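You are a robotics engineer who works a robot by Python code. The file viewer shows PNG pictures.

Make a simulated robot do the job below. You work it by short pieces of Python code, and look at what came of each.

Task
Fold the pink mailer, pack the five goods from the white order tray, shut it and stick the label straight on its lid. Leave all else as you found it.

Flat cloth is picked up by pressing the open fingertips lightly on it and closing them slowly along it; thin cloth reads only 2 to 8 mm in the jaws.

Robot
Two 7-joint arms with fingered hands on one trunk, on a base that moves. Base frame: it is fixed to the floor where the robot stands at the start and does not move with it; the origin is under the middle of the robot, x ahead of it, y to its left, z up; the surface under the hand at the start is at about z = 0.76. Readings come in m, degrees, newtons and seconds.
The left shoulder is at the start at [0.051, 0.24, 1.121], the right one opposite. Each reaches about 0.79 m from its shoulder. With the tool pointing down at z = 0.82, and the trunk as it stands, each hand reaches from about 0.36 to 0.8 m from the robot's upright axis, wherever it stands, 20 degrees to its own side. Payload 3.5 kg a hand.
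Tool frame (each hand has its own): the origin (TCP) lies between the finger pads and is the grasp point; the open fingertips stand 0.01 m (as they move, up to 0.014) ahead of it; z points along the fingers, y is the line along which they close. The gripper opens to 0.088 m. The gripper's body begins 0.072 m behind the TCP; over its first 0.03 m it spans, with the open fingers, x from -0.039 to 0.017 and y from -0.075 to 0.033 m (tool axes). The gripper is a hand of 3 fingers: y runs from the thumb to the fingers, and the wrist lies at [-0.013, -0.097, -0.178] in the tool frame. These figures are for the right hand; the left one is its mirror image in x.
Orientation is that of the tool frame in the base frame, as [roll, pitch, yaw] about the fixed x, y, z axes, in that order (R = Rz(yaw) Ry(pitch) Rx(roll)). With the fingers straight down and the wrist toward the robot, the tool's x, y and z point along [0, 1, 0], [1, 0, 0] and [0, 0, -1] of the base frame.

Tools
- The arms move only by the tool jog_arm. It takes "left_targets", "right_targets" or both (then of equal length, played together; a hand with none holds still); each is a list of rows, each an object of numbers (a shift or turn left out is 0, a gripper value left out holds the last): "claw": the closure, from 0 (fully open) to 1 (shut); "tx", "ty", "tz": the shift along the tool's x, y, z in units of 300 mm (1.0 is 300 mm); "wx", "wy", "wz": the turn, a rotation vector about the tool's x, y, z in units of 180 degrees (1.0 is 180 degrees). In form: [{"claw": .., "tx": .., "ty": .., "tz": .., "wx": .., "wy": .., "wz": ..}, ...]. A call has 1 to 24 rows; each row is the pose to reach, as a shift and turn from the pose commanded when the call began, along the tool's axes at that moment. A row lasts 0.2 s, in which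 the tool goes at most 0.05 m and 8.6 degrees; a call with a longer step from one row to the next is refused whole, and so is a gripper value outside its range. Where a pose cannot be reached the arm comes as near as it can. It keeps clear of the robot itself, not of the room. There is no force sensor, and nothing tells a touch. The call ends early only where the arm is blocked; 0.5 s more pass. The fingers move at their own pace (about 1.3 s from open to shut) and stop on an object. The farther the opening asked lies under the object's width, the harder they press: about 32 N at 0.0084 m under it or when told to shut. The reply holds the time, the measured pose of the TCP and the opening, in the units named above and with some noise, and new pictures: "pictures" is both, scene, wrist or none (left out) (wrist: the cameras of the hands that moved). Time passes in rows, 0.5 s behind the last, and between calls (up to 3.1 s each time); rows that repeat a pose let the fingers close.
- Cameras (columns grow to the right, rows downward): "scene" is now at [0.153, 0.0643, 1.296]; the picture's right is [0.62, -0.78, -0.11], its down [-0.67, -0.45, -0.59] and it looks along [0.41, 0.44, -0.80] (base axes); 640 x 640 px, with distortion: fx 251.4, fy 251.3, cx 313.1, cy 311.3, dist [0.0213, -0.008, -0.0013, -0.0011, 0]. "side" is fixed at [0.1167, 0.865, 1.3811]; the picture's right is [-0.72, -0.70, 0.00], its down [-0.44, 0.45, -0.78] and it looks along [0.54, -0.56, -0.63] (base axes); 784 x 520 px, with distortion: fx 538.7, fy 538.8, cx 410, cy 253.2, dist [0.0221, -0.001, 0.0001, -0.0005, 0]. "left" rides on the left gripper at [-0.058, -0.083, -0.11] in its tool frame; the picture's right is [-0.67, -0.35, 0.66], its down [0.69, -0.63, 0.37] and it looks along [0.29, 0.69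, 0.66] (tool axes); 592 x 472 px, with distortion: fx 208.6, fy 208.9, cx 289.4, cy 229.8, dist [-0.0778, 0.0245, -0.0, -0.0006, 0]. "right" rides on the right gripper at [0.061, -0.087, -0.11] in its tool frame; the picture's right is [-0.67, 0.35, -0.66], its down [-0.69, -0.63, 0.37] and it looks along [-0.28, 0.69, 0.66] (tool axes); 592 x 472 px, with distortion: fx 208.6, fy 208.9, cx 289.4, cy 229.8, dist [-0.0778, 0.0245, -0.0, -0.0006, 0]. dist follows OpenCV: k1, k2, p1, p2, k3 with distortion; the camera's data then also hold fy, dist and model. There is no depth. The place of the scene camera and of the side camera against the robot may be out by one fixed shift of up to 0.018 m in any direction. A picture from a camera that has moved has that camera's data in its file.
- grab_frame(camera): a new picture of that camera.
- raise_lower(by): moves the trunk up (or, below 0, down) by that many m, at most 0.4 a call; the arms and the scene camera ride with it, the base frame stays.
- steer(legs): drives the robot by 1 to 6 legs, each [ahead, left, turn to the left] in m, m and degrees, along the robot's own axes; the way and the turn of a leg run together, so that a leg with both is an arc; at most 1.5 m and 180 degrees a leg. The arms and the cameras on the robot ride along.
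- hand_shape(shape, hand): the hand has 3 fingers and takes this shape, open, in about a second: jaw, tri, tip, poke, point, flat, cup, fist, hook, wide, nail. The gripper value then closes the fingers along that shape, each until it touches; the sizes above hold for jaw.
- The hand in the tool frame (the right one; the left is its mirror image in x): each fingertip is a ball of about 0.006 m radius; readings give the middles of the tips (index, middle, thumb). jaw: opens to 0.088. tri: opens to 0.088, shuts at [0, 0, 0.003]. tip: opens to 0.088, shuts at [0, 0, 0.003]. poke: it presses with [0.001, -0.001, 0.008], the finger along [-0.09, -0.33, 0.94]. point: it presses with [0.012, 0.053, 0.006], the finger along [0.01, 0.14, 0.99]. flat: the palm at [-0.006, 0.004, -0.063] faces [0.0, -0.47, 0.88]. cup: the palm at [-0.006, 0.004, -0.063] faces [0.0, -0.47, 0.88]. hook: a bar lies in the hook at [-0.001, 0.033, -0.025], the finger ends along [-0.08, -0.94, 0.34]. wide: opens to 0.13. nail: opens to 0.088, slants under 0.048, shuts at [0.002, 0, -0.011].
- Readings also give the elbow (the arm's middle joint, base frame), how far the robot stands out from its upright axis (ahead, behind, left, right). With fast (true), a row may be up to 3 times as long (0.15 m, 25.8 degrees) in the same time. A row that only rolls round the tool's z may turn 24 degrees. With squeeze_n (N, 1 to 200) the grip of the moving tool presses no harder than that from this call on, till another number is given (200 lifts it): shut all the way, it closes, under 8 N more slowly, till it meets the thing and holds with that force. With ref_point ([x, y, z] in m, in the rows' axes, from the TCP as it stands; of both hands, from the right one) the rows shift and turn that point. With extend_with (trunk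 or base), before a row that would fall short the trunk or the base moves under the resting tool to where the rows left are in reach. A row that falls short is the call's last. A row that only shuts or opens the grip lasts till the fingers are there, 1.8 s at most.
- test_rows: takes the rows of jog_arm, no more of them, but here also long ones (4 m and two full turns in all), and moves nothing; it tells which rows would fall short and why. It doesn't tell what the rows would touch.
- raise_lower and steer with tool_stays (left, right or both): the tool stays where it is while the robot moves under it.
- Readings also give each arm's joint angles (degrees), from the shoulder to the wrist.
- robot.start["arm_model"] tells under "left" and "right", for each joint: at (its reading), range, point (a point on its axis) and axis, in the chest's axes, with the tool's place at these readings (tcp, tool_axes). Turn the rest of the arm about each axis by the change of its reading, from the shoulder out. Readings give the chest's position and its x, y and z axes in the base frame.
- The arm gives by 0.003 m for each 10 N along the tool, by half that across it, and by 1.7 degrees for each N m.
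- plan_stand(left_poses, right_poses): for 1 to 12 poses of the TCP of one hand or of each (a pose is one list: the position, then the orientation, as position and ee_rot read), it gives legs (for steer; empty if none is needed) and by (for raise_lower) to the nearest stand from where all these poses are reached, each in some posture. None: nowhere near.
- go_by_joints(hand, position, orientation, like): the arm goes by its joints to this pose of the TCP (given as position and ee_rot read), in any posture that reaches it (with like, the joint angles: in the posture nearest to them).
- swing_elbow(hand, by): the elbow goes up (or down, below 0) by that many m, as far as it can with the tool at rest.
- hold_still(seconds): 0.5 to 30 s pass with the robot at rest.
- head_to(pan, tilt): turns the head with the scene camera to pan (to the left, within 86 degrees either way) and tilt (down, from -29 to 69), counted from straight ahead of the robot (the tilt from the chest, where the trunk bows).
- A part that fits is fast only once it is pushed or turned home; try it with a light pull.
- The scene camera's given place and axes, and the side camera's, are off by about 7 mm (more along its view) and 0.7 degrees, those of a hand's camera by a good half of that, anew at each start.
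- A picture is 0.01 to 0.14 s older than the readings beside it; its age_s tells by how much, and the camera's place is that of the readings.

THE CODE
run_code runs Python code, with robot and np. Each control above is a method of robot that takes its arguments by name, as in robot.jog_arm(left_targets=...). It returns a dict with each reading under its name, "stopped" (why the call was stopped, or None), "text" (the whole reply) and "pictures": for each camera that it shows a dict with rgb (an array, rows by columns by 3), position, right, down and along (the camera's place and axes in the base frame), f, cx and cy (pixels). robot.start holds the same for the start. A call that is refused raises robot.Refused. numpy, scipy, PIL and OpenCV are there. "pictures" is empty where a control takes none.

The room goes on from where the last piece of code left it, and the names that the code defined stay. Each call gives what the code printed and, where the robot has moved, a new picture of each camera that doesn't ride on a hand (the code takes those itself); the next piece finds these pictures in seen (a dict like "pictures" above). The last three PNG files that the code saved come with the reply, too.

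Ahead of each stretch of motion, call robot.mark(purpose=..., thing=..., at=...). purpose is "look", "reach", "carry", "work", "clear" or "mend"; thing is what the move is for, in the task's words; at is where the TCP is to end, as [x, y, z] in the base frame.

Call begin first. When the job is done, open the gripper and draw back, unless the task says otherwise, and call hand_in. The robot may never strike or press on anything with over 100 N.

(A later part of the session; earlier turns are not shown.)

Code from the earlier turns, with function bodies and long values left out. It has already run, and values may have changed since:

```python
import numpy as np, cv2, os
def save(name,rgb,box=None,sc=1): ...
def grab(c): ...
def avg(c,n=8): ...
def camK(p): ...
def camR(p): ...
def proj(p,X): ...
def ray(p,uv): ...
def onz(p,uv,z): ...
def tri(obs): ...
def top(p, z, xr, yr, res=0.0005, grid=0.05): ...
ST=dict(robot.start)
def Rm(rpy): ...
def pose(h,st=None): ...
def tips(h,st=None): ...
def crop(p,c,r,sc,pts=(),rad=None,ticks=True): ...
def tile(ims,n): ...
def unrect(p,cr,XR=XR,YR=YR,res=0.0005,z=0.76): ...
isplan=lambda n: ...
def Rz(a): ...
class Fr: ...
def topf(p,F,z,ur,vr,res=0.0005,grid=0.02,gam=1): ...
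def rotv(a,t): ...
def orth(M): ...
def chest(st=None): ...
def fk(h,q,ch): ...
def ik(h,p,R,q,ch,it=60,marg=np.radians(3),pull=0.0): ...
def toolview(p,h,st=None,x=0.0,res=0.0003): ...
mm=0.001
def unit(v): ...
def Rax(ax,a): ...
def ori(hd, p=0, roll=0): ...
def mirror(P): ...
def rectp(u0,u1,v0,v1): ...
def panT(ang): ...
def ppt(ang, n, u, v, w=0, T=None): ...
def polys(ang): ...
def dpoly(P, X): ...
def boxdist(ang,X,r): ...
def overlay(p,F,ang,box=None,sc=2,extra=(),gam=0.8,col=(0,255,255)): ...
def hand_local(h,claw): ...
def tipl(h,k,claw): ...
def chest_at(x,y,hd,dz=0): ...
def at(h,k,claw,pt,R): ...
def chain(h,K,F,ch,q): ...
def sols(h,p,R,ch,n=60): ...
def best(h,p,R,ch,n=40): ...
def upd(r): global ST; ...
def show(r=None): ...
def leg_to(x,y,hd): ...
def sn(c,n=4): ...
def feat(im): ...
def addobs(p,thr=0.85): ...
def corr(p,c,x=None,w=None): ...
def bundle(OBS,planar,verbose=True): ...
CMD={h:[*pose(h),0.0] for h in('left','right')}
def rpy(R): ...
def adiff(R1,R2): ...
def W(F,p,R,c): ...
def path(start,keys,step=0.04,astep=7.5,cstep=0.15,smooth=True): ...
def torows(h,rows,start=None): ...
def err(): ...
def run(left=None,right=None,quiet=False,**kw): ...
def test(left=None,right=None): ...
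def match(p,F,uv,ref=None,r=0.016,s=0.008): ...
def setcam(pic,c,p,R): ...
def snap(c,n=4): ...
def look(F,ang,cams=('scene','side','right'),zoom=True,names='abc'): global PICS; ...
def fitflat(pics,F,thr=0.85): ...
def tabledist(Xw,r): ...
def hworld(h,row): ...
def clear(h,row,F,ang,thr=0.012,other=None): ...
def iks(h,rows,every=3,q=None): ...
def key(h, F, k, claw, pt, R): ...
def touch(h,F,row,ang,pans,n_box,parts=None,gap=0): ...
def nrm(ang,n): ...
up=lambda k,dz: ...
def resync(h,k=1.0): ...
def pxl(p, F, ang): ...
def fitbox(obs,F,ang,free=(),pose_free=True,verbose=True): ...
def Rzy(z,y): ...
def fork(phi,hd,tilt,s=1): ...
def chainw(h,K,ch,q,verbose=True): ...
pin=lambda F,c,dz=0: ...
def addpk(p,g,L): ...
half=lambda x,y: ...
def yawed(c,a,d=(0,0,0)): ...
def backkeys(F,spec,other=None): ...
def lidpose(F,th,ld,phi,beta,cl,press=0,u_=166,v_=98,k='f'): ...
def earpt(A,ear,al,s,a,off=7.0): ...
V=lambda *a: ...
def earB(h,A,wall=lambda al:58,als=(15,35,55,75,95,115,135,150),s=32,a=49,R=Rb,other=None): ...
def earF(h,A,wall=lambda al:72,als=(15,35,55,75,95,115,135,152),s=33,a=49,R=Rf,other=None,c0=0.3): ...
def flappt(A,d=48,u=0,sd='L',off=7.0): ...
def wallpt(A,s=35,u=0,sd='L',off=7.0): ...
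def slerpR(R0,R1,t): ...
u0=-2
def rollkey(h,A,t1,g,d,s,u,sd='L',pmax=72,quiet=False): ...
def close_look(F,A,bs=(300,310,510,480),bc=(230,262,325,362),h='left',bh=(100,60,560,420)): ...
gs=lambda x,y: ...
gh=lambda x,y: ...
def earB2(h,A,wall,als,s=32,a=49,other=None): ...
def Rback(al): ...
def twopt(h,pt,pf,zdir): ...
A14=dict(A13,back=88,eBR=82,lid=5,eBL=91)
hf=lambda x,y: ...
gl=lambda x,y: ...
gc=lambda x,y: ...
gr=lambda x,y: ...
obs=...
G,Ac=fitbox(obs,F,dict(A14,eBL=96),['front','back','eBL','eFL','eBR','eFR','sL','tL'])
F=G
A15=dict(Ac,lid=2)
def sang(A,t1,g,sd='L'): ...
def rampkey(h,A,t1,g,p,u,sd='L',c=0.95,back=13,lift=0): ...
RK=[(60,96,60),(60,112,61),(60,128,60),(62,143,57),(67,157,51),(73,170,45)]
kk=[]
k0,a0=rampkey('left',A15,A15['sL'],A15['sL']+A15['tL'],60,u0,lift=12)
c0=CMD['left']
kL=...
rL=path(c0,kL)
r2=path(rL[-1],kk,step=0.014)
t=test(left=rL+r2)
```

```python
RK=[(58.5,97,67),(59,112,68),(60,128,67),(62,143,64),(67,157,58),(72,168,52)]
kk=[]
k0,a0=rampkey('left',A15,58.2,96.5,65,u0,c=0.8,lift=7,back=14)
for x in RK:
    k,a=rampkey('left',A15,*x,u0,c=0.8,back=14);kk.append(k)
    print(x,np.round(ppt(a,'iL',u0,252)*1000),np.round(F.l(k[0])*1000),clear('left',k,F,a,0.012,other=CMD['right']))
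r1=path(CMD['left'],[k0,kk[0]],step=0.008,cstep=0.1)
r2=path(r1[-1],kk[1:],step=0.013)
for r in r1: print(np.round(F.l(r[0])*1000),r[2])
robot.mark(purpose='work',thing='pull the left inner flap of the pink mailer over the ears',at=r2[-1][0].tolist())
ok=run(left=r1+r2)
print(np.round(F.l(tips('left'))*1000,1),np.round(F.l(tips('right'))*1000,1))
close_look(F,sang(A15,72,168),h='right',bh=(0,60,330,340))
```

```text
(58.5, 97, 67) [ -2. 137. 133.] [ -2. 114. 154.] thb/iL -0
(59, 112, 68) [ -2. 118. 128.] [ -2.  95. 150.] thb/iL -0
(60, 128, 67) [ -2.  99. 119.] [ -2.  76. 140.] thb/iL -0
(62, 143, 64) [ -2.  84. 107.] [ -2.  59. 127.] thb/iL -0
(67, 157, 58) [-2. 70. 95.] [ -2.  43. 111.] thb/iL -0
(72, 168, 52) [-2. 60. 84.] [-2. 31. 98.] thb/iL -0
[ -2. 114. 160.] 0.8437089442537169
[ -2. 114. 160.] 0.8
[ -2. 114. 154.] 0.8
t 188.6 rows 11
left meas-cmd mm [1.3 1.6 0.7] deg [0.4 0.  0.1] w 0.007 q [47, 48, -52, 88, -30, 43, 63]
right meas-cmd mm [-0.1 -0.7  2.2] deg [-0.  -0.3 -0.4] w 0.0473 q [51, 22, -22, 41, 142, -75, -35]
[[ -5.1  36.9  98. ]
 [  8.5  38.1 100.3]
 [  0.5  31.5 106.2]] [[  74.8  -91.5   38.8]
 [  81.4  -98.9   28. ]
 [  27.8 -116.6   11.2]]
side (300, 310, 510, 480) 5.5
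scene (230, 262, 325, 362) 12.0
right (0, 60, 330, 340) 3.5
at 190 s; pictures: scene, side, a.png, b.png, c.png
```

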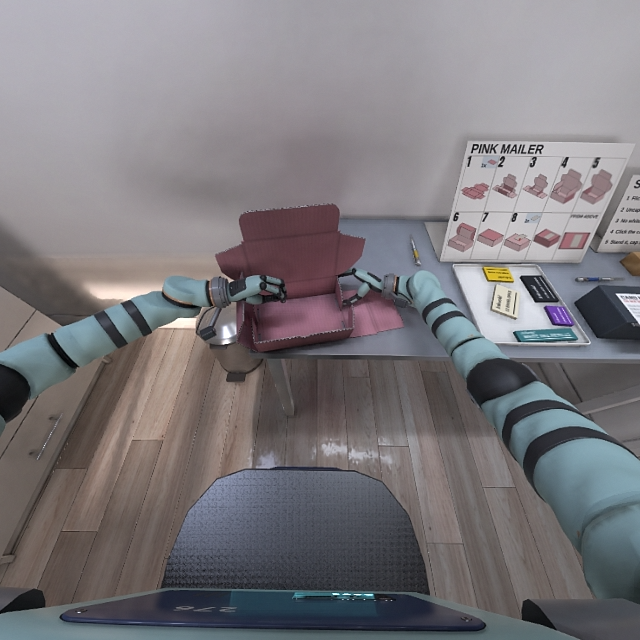

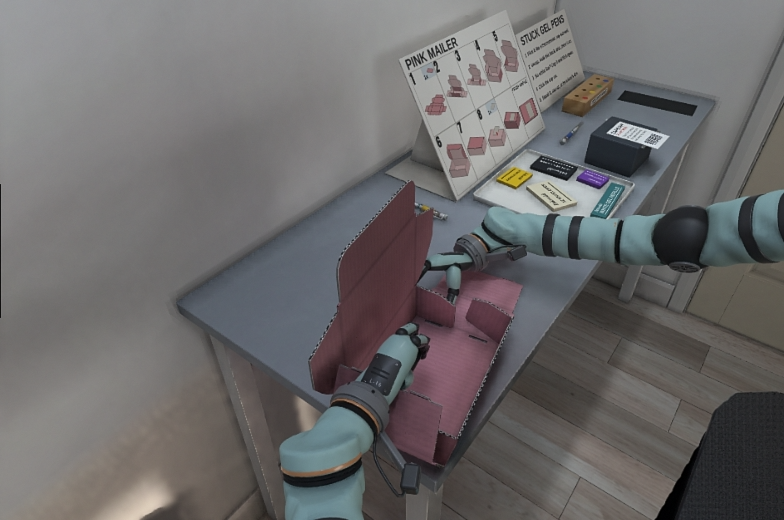

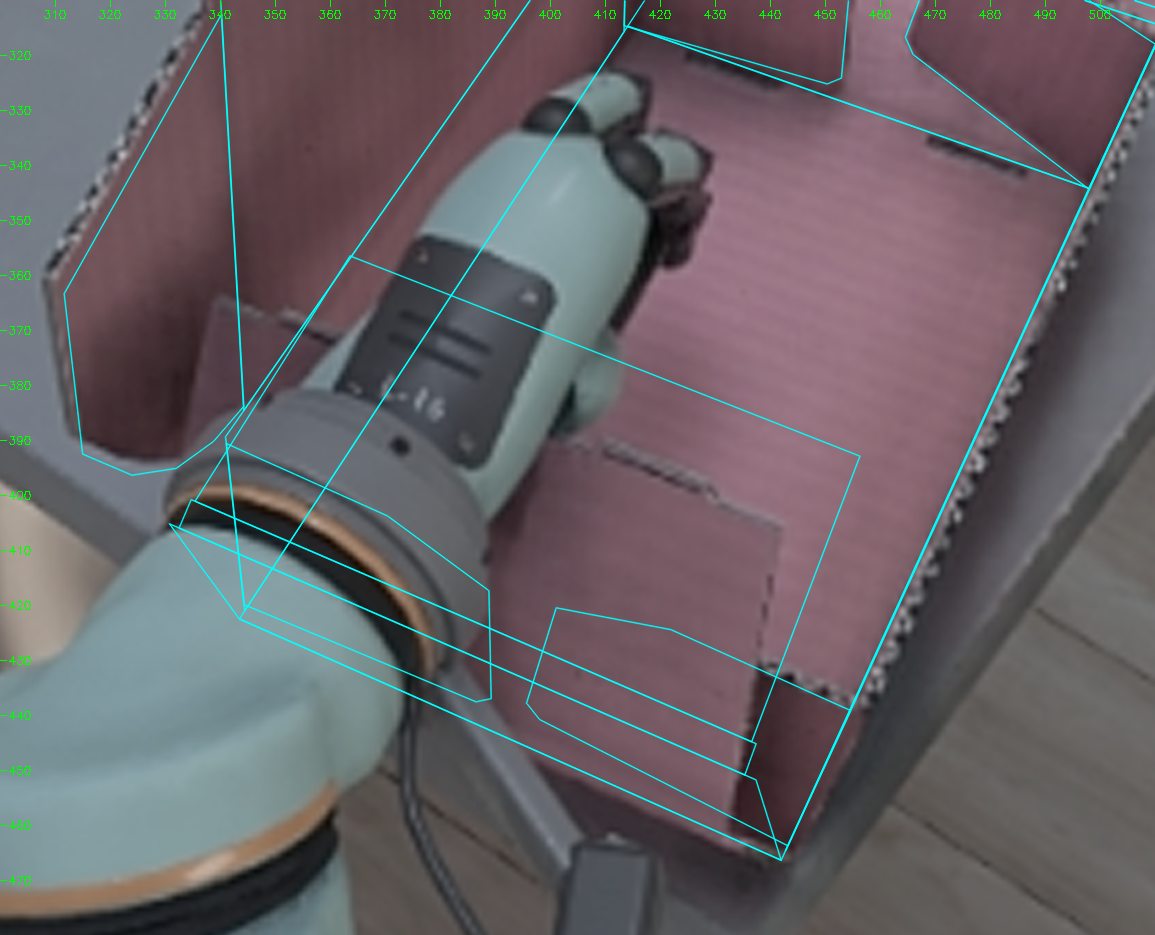

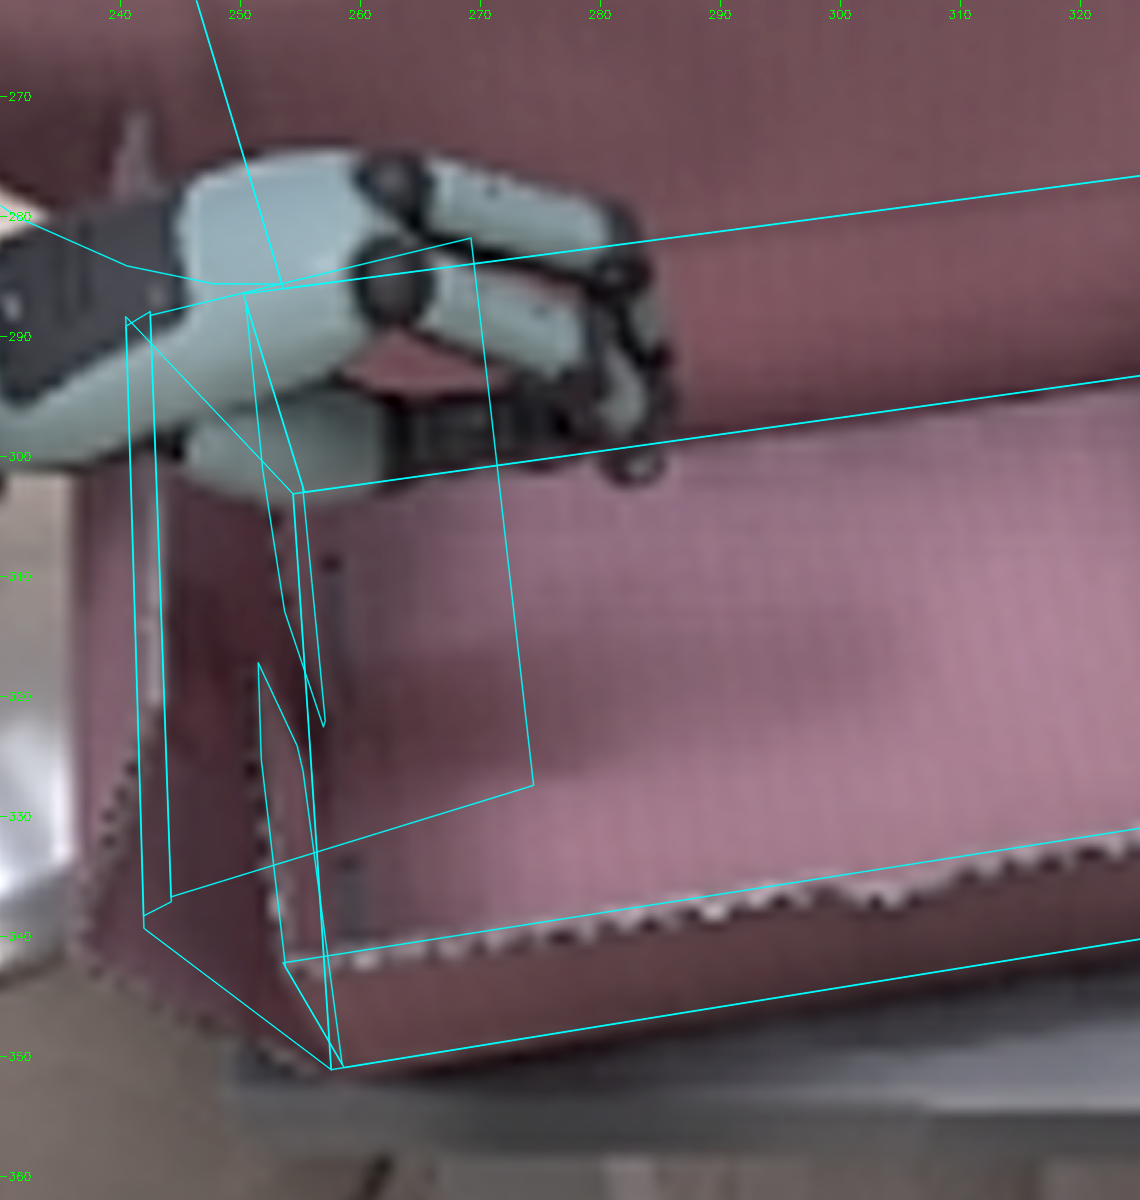

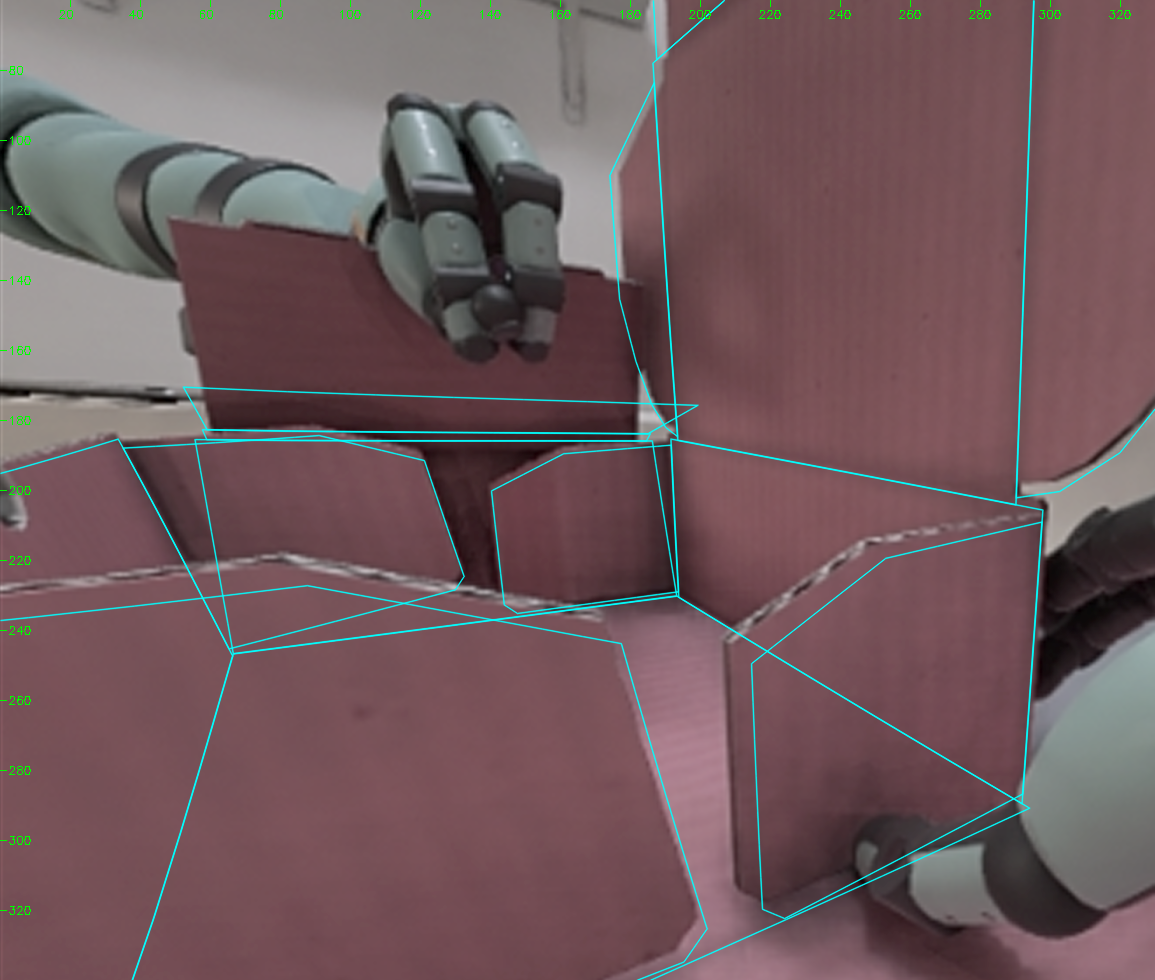

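```python
kL=[W(F,V(u0,62,140),ori(-90,58),0.6),W(F,V(u0,104,186),ori(-90,68),0.25)]
rL=path(CMD['left'],kL,step=0.025,cstep=0.13)
for i,r in enumerate(rL): print('L',i,np.round(F.l(r[0])*1000),round(r[2],2),clear('left',r,F,sang(A15,58,100),0.012))
robot.mark(purpose='mend',thing='free the left thumb above the flap of the pink mailer',at=rL[-1][0].tolist())
ok=run(left=rL)
print(np.round(np.array(ST['left_fingertips'])*1000,1),np.round(F.l(tips('right'))*1000,1))
close_look(F,A15,h='right',bh=(0,0,330,300),bc=(200,240,325,362))
```

```text
L 0 [ -2.  45. 118.] 0.72 flange/iL 5, palm/iL 4, thb/iL 7
L 1 [ -2.  59. 137.] 0.62 thb/iL 7
L 2 [ -2.  74. 154.] 0.51 thb/iL 10
L 3 [ -2.  89. 171.] 0.39 
L 4 [ -2. 104. 186.] 0.25 
t 191.9 rows 5
left meas-cmd mm [0.5 0.7 0.2] deg [ 0.1 -0.2  0.1] w 0.0159 q [37, 55, -37, 93, -21, 57, 54]
right meas-cmd mm [-0.1 -0.6  2.1] deg [-0.  -0.3 -0.4] w 0.0473 q [51, 22, -22, 41, 142, -75, -35]
[[-4.6 -1.7 -3.9]
 [ 9.2  2.  -7.3]
 [ 0.4  6.7 -6.7]] [[  74.8  -91.4   38.7]
 [  81.4  -98.9   27.9]
 [  27.8 -116.5   11.1]]
side (300, 310, 510, 480) 5.5
scene (200, 240, 325, 362) 9.5
right (0, 0, 330, 300) 3.5
at 192 s; pictures: scene, side, a.png, b.png, c.png
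```

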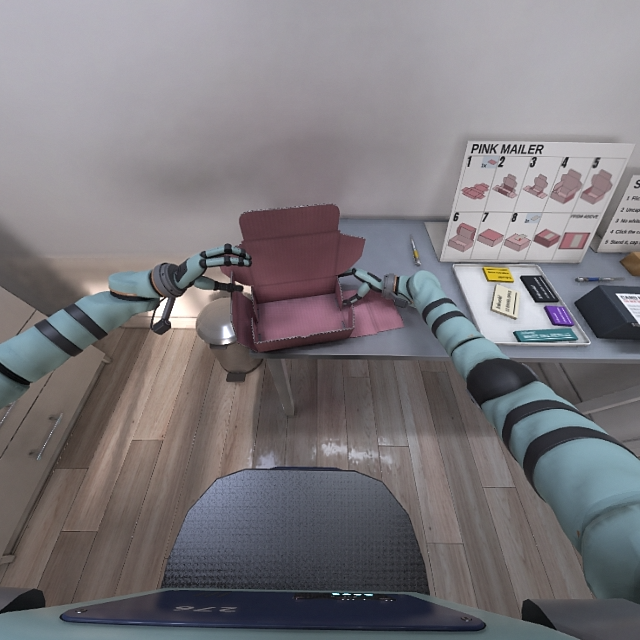

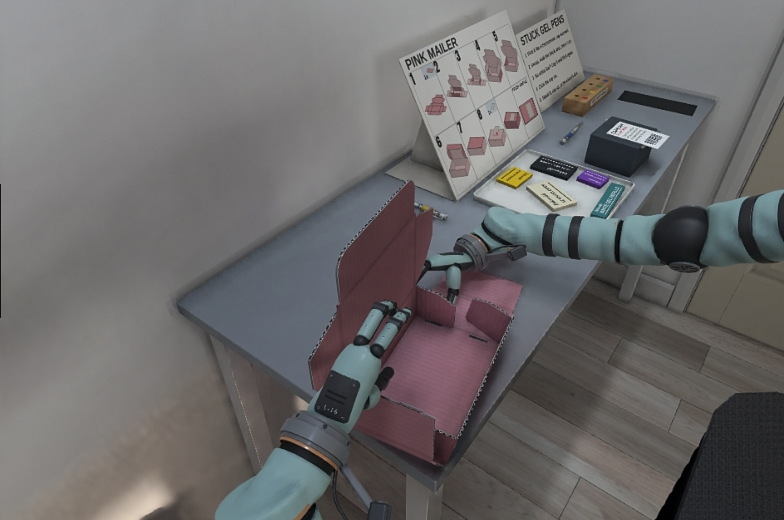

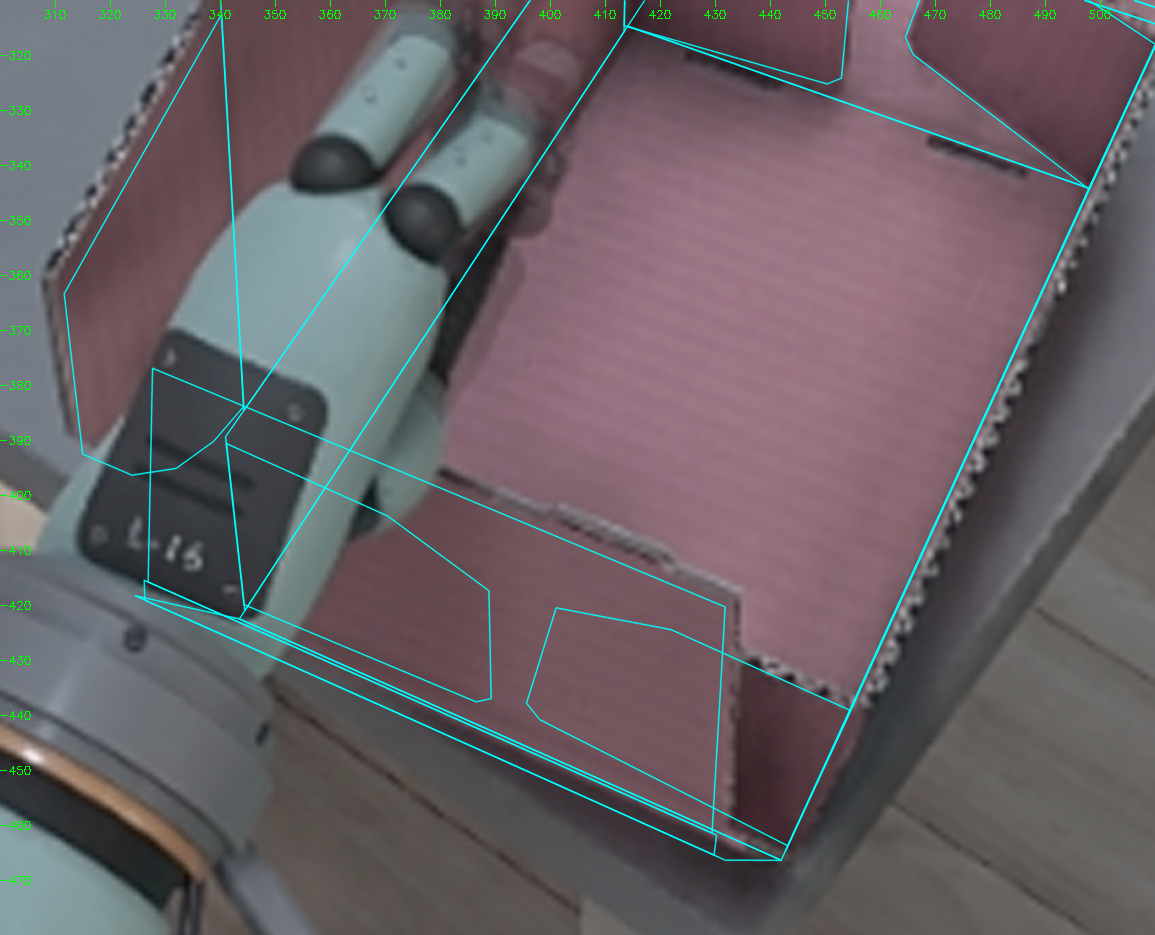

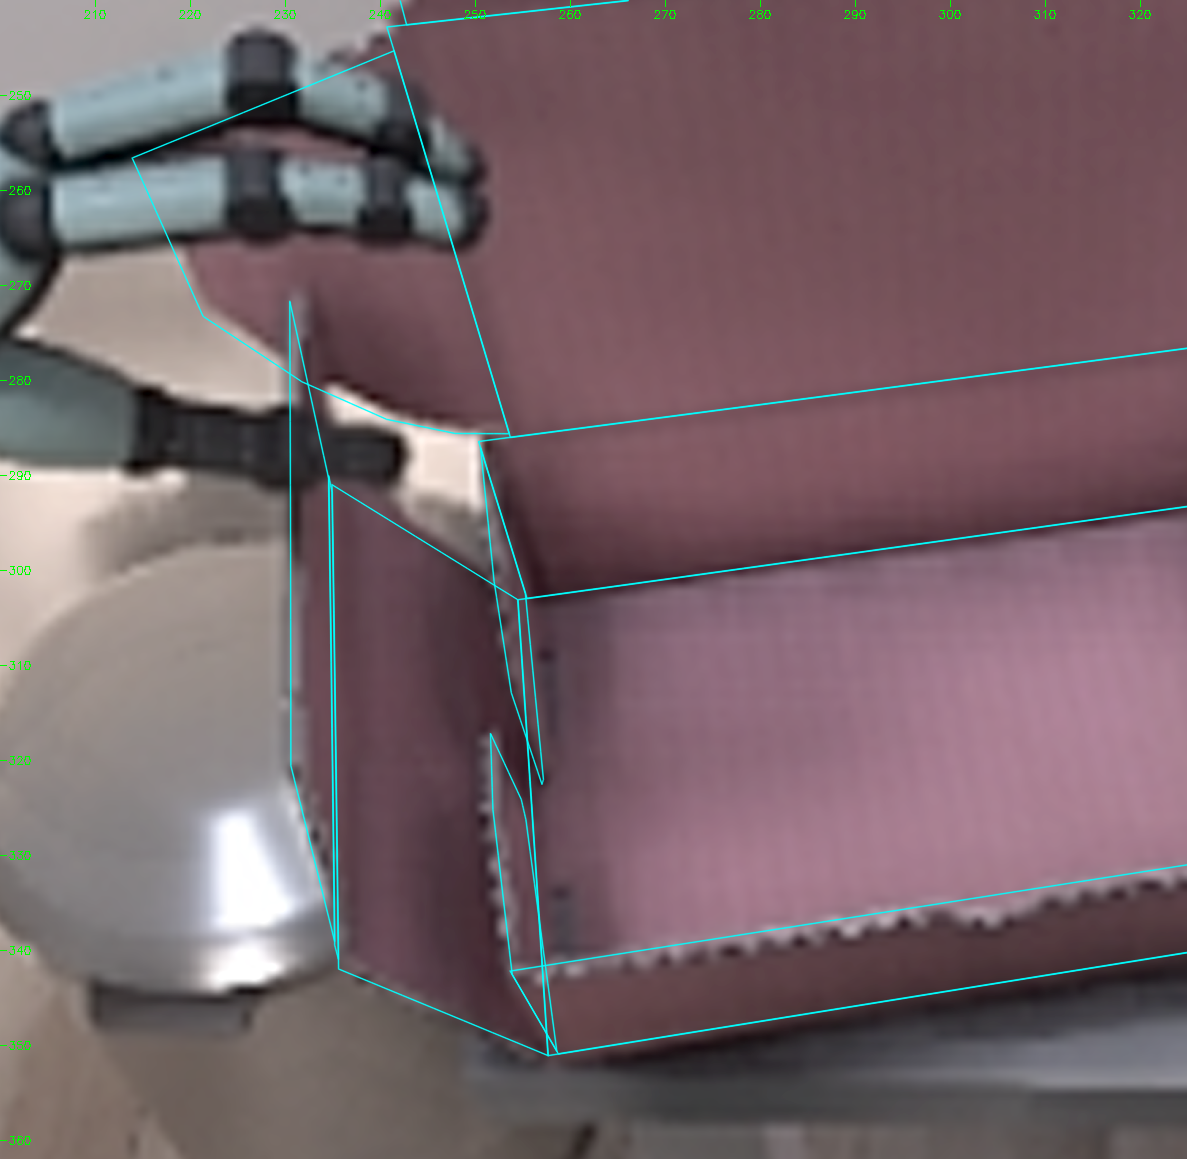

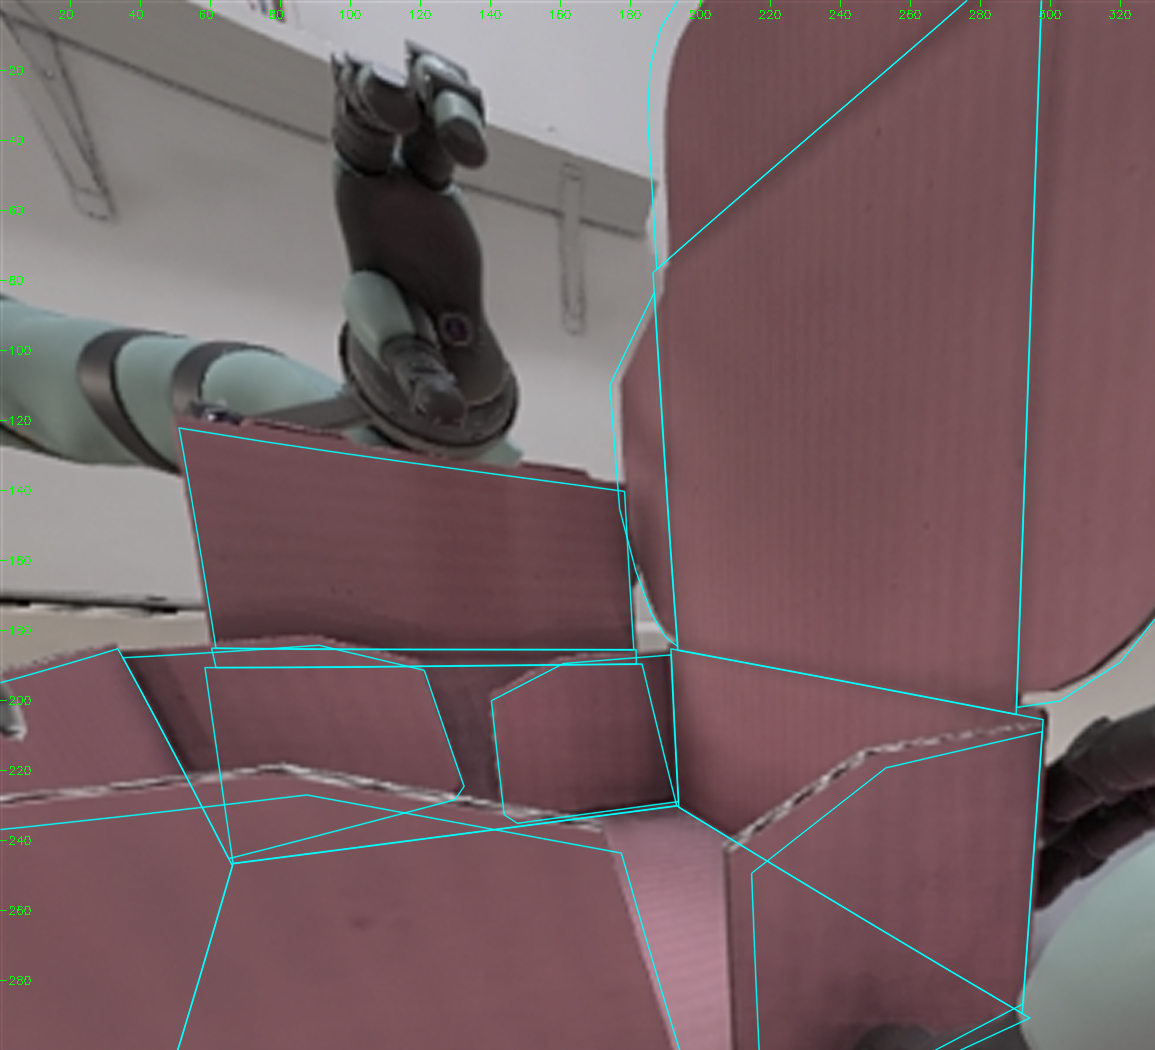

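```python
cR=0.72
RK=[(59,99,77),(59.5,113,77),(60,128,74),(62,143,69),(67,157,62),(72,168,55)]
kk=[]
k0,a0=rampkey('left',A15,59,98,75,u0,c=cR,lift=7,back=12)
for x in RK:
    k,a=rampkey('left',A15,*x,u0,c=cR,back=12);kk.append(k)
    print(x,np.round(ppt(a,'iL',u0,252)*1000),np.round(F.l(k[0]+k[1]@tipl('left','t',cR))*1000),clear('left',k,F,a,0.012,other=CMD['right']))
r1=path(CMD['left'],[k0],step=0.01,cstep=0.11)
r1+=path(r1[-1],[kk[0]],step=0.005)
for r in r1: print(np.round(F.l(r[0]+r[1]@tipl('left','t',r[2]))*1000),round(r[2],2),clear('left',r,F,a0,0.012))
r2=path(r1[-1],kk[1:],step=0.013)
t=test(left=r1+r2)
if 'every row' in t['text']:
    robot.mark(purpose='work',thing='pull the left inner flap of the pink mailer over the ears',at=r2[-1][0].tolist())
    ok=run(left=r1+r2)
    print(np.round(F.l(tips('left'))*1000,1),np.round(F.l(tips('right'))*1000,1))
    close_look(F,sang(A15,72,168),h='right',bh=(0,60,330,340))
```

```text
(59, 99, 77) [ -2. 134. 133.] [ -2. 118. 141.] thb/iL -0
(59.5, 113, 77) [ -2. 116. 128.] [ -2. 100. 136.] thb/iL -0
(60, 128, 74) [ -2.  99. 119.] [ -2.  83. 126.] thb/iL -0
(62, 143, 69) [ -2.  84. 107.] [ -2.  67. 112.] thb/iL -0
(67, 157, 62) [-2. 70. 95.] [-2. 52. 98.] thb/iL -0
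(72, 168, 55) [-2. 60. 84.] [-2. 42. 85.] thb/iL -0
[ -2. 118. 148.] 0.34 
[ -2. 118. 148.] 0.44 
[ -2. 119. 148.] 0.53 thb/iL 10
[ -2. 120. 147.] 0.63 thb/iL 8
[ -2. 121. 147.] 0.72 thb/iL 7
[ -2. 119. 144.] 0.72 thb/iL 3
[ -2. 118. 141.] 0.72 thb/iL -0
every row is in reach
left fingertips at the last pose, as now bent (base frame): [[0.42, 0.499, 0.892], [0.434, 0.504, 0.892], [0.413, 0.544, 0.83]]
t 195.8 rows 15
left meas-cmd mm [1.2 0.5 1.2] deg [ 0.2 -0.2 -0.1] w 0.0237 q [45, 47, -50, 86, -29, 46, 59]
right meas-cmd mm [-0.2 -0.6  2. ] deg [-0.  -0.3 -0.4] w 0.0473 q [51, 22, -22, 41, 142, -75, -35]
[[ -5.2  20.6 116.3]
 [  8.6  19.9 115.6]
 [ -1.9  41.5  85.6]] [[  74.7  -91.4   38.6]
 [  81.4  -98.8   27.8]
 [  27.7 -116.4   11. ]]
side (300, 310, 510, 480) 5.5
scene (230, 262, 325, 362) 12.0
right (0, 60, 330, 340) 3.5
at 196 s; pictures: scene, side, a.png, b.png, c.png
```

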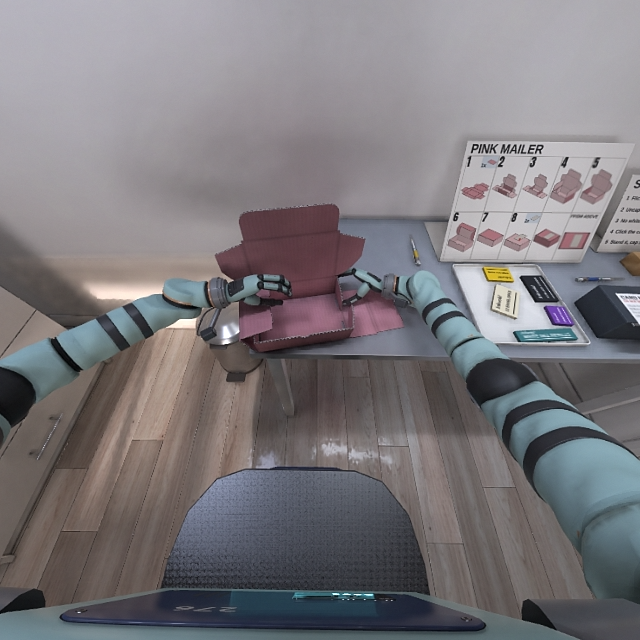

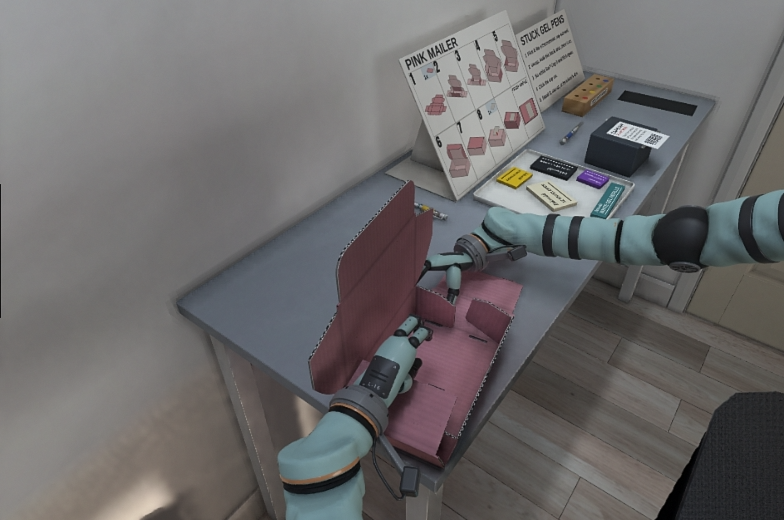

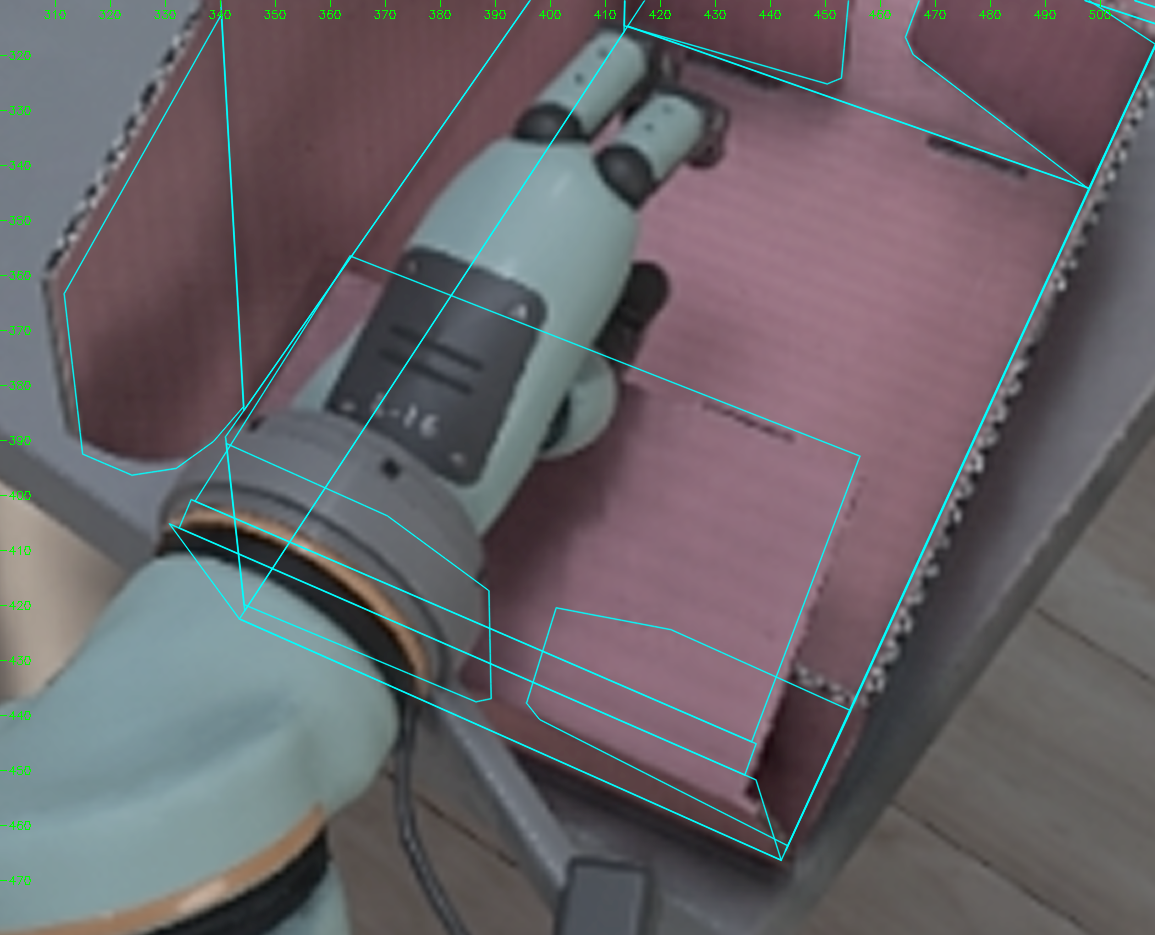

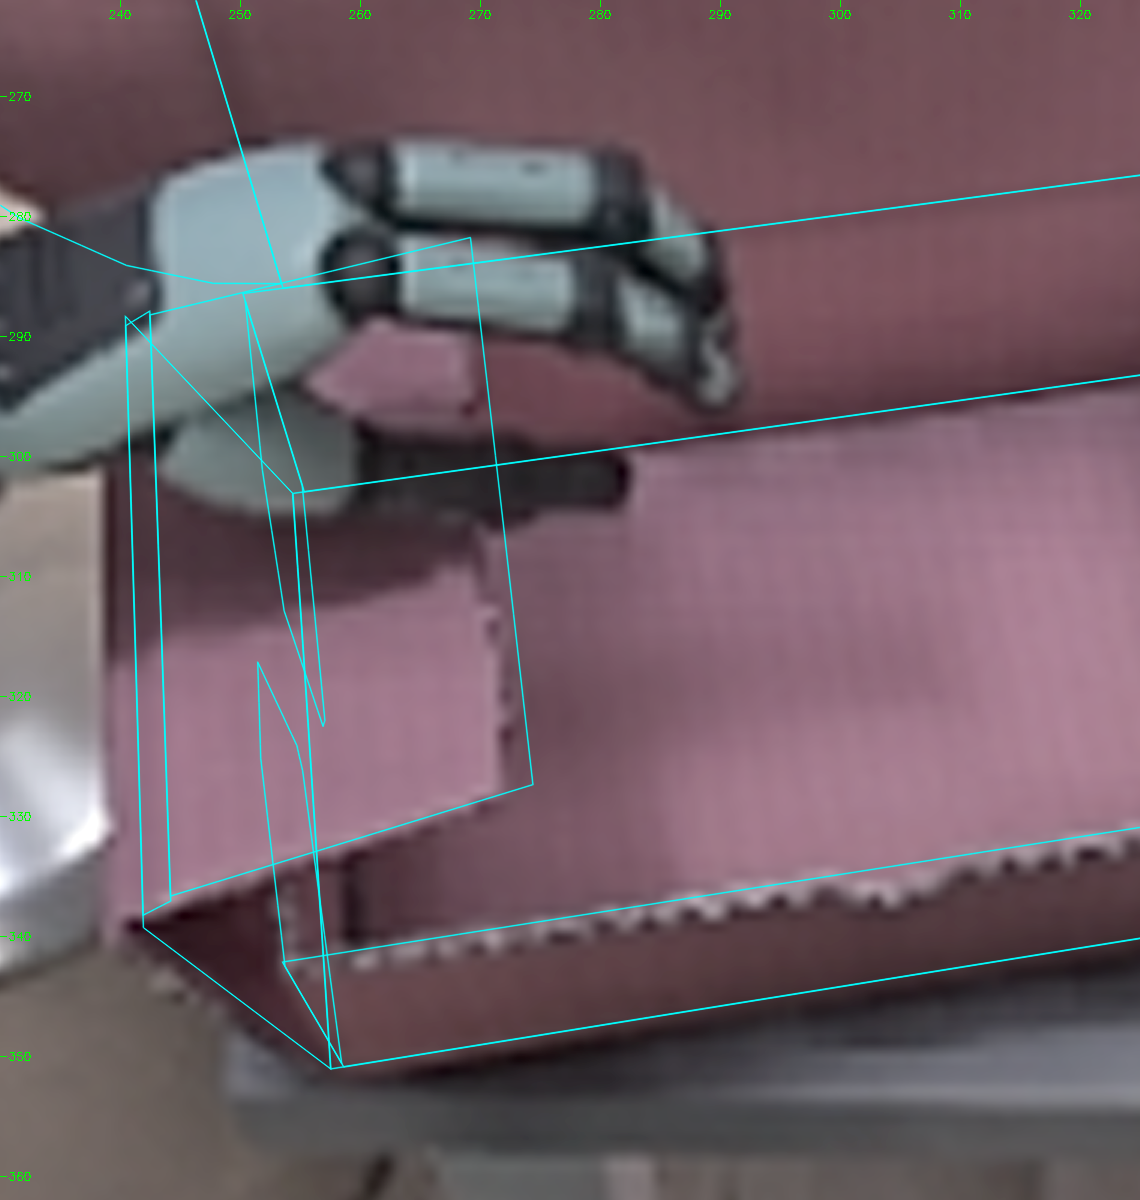

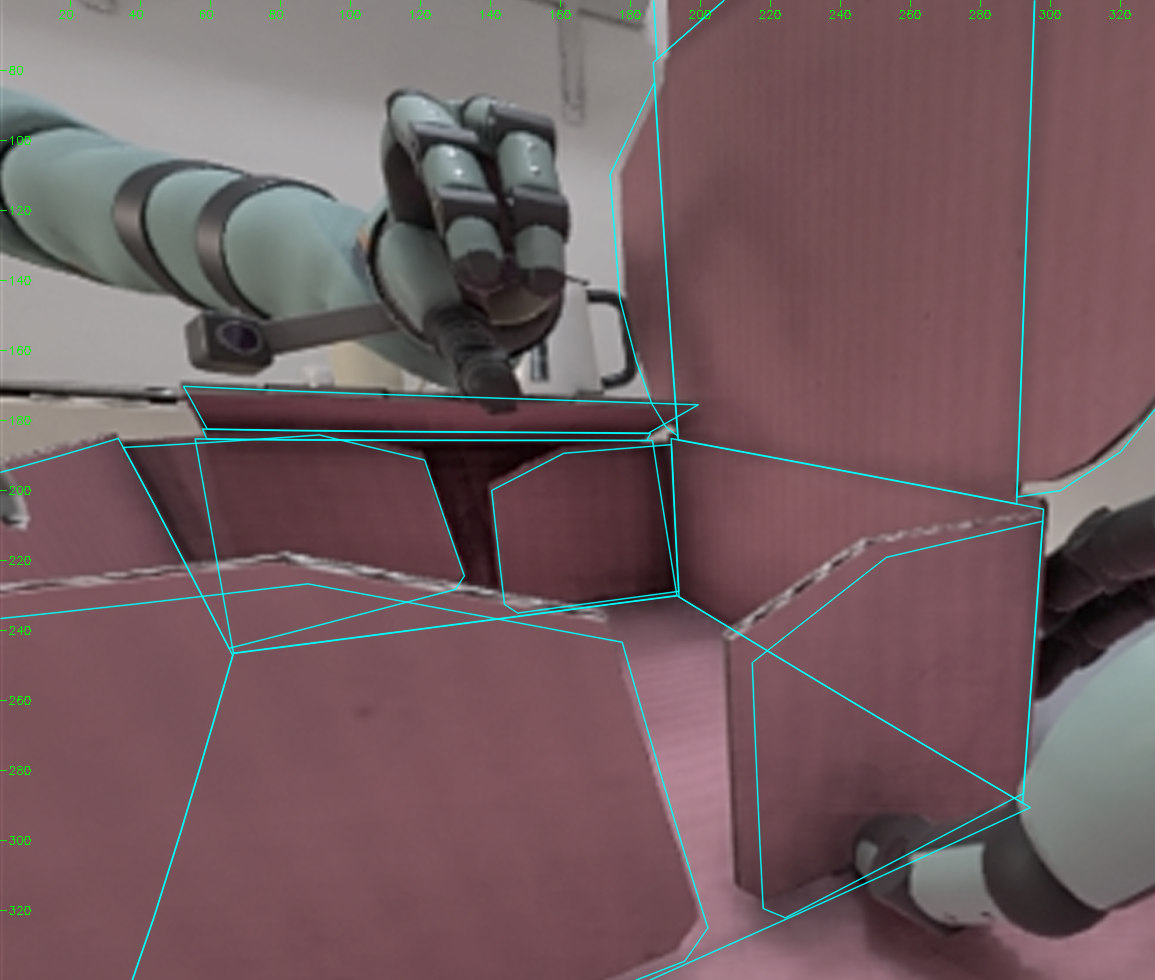

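```python
kk=[rampkey('left',A15,*x,u0,c=cR,back=14,lift=l)[0] for x,l in [((65,148,58),0),((62,128,61),1),((60,112,62),6)]]
kk+=[key('left',F,'t',0.62,V(u0,142,143),ori(-90,62)),key('left',F,'f',0.35,V(u0,135,150),ori(-90,63)),key('left',F,'f',0.17,V(u0,137,126),ori(-90,64))+(0.015,)]
r1=path(CMD['left'],kk,step=0.024,cstep=0.12)
for i,r in enumerate(r1):
    print(i,np.round(F.l(r[0]+r[1]@tipl('left','t',r[2]))*1000),np.round(F.l(r[0]+r[1]@tipl('left','f',r[2]))*1000),round(r[2],2),'|',clear('left',r,F,sang(A15,58,106),0.008),'|',clear('left',r,F,sang(A15,62,118),0.008))
robot.mark(purpose='reach',thing='left inner flap and side wall of the pink mailer',at=r1[-1][0].tolist())
ok=run(left=r1)
print(np.round(F.l(tips('left'))*1000,1),np.round(F.l(tips('right'))*1000,1))
close_look(F,sang(A15,59,111),h='left',bh=(130,100,590,460),bc=(200,240,325,362))
```

```text
0 [ -2.  55. 103.] [ -0.  35. 134.] 0.72 | thb/iL -0 | thb/iL -11
1 [ -2.  71. 118.] [ -0.  52. 150.] 0.72 | thb/iL -2 | thb/iL -6
2 [ -2.  88. 132.] [ -0.  70. 165.] 0.72 | thb/iL 5 | thb/iL 2
3 [ -2. 109. 141.] [  0.  91. 174.] 0.71 | thb/iL 7 | thb/iL 7
4 [ -2. 135. 144.] [  0. 114. 182.] 0.65 |  | 
5 [ -3. 150. 136.] [ -1. 126. 180.] 0.56 |  | 
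6 [ -4. 162. 109.] [ -2. 133. 163.] 0.44 |  | 
7 [ -4. 168.  84.] [ -2. 135. 147.] 0.33 |  | 
8 [ -4. 173.  66.] [ -2. 137. 136.] 0.24 | idx/iL 5, mid/iL 5 | 
9 [ -4. 175.  50.] [ -2. 137. 126.] 0.17 | idx/iL 3, mid/iL 2 | 
t 198.3 rows 10
left meas-cmd mm [-0.2  0.6 -0.4] deg [-0.  -0.2 -0.2] w 0.0733 q [32, 53, -39, 79, -29, 74, 42]
right meas-cmd mm [-0.2 -0.4  2.1] deg [-0.  -0.3 -0.4] w 0.0473 q [51, 22, -22, 41, 142, -75, -35]
[[ -8.8 136.9 125.1]
 [  4.6 137.  124.8]
 [ -4.1 174.8  48.9]] [[  74.8  -91.2   38.7]
 [  81.4  -98.6   27.9]
 [  27.8 -116.2   11.1]]
side (300, 310, 510, 480) 5.5
scene (200, 240, 325, 362) 9.5
left (130, 100, 590, 460) 2.5
at 198 s; pictures: scene, side, a.png, b.png, c.png
```

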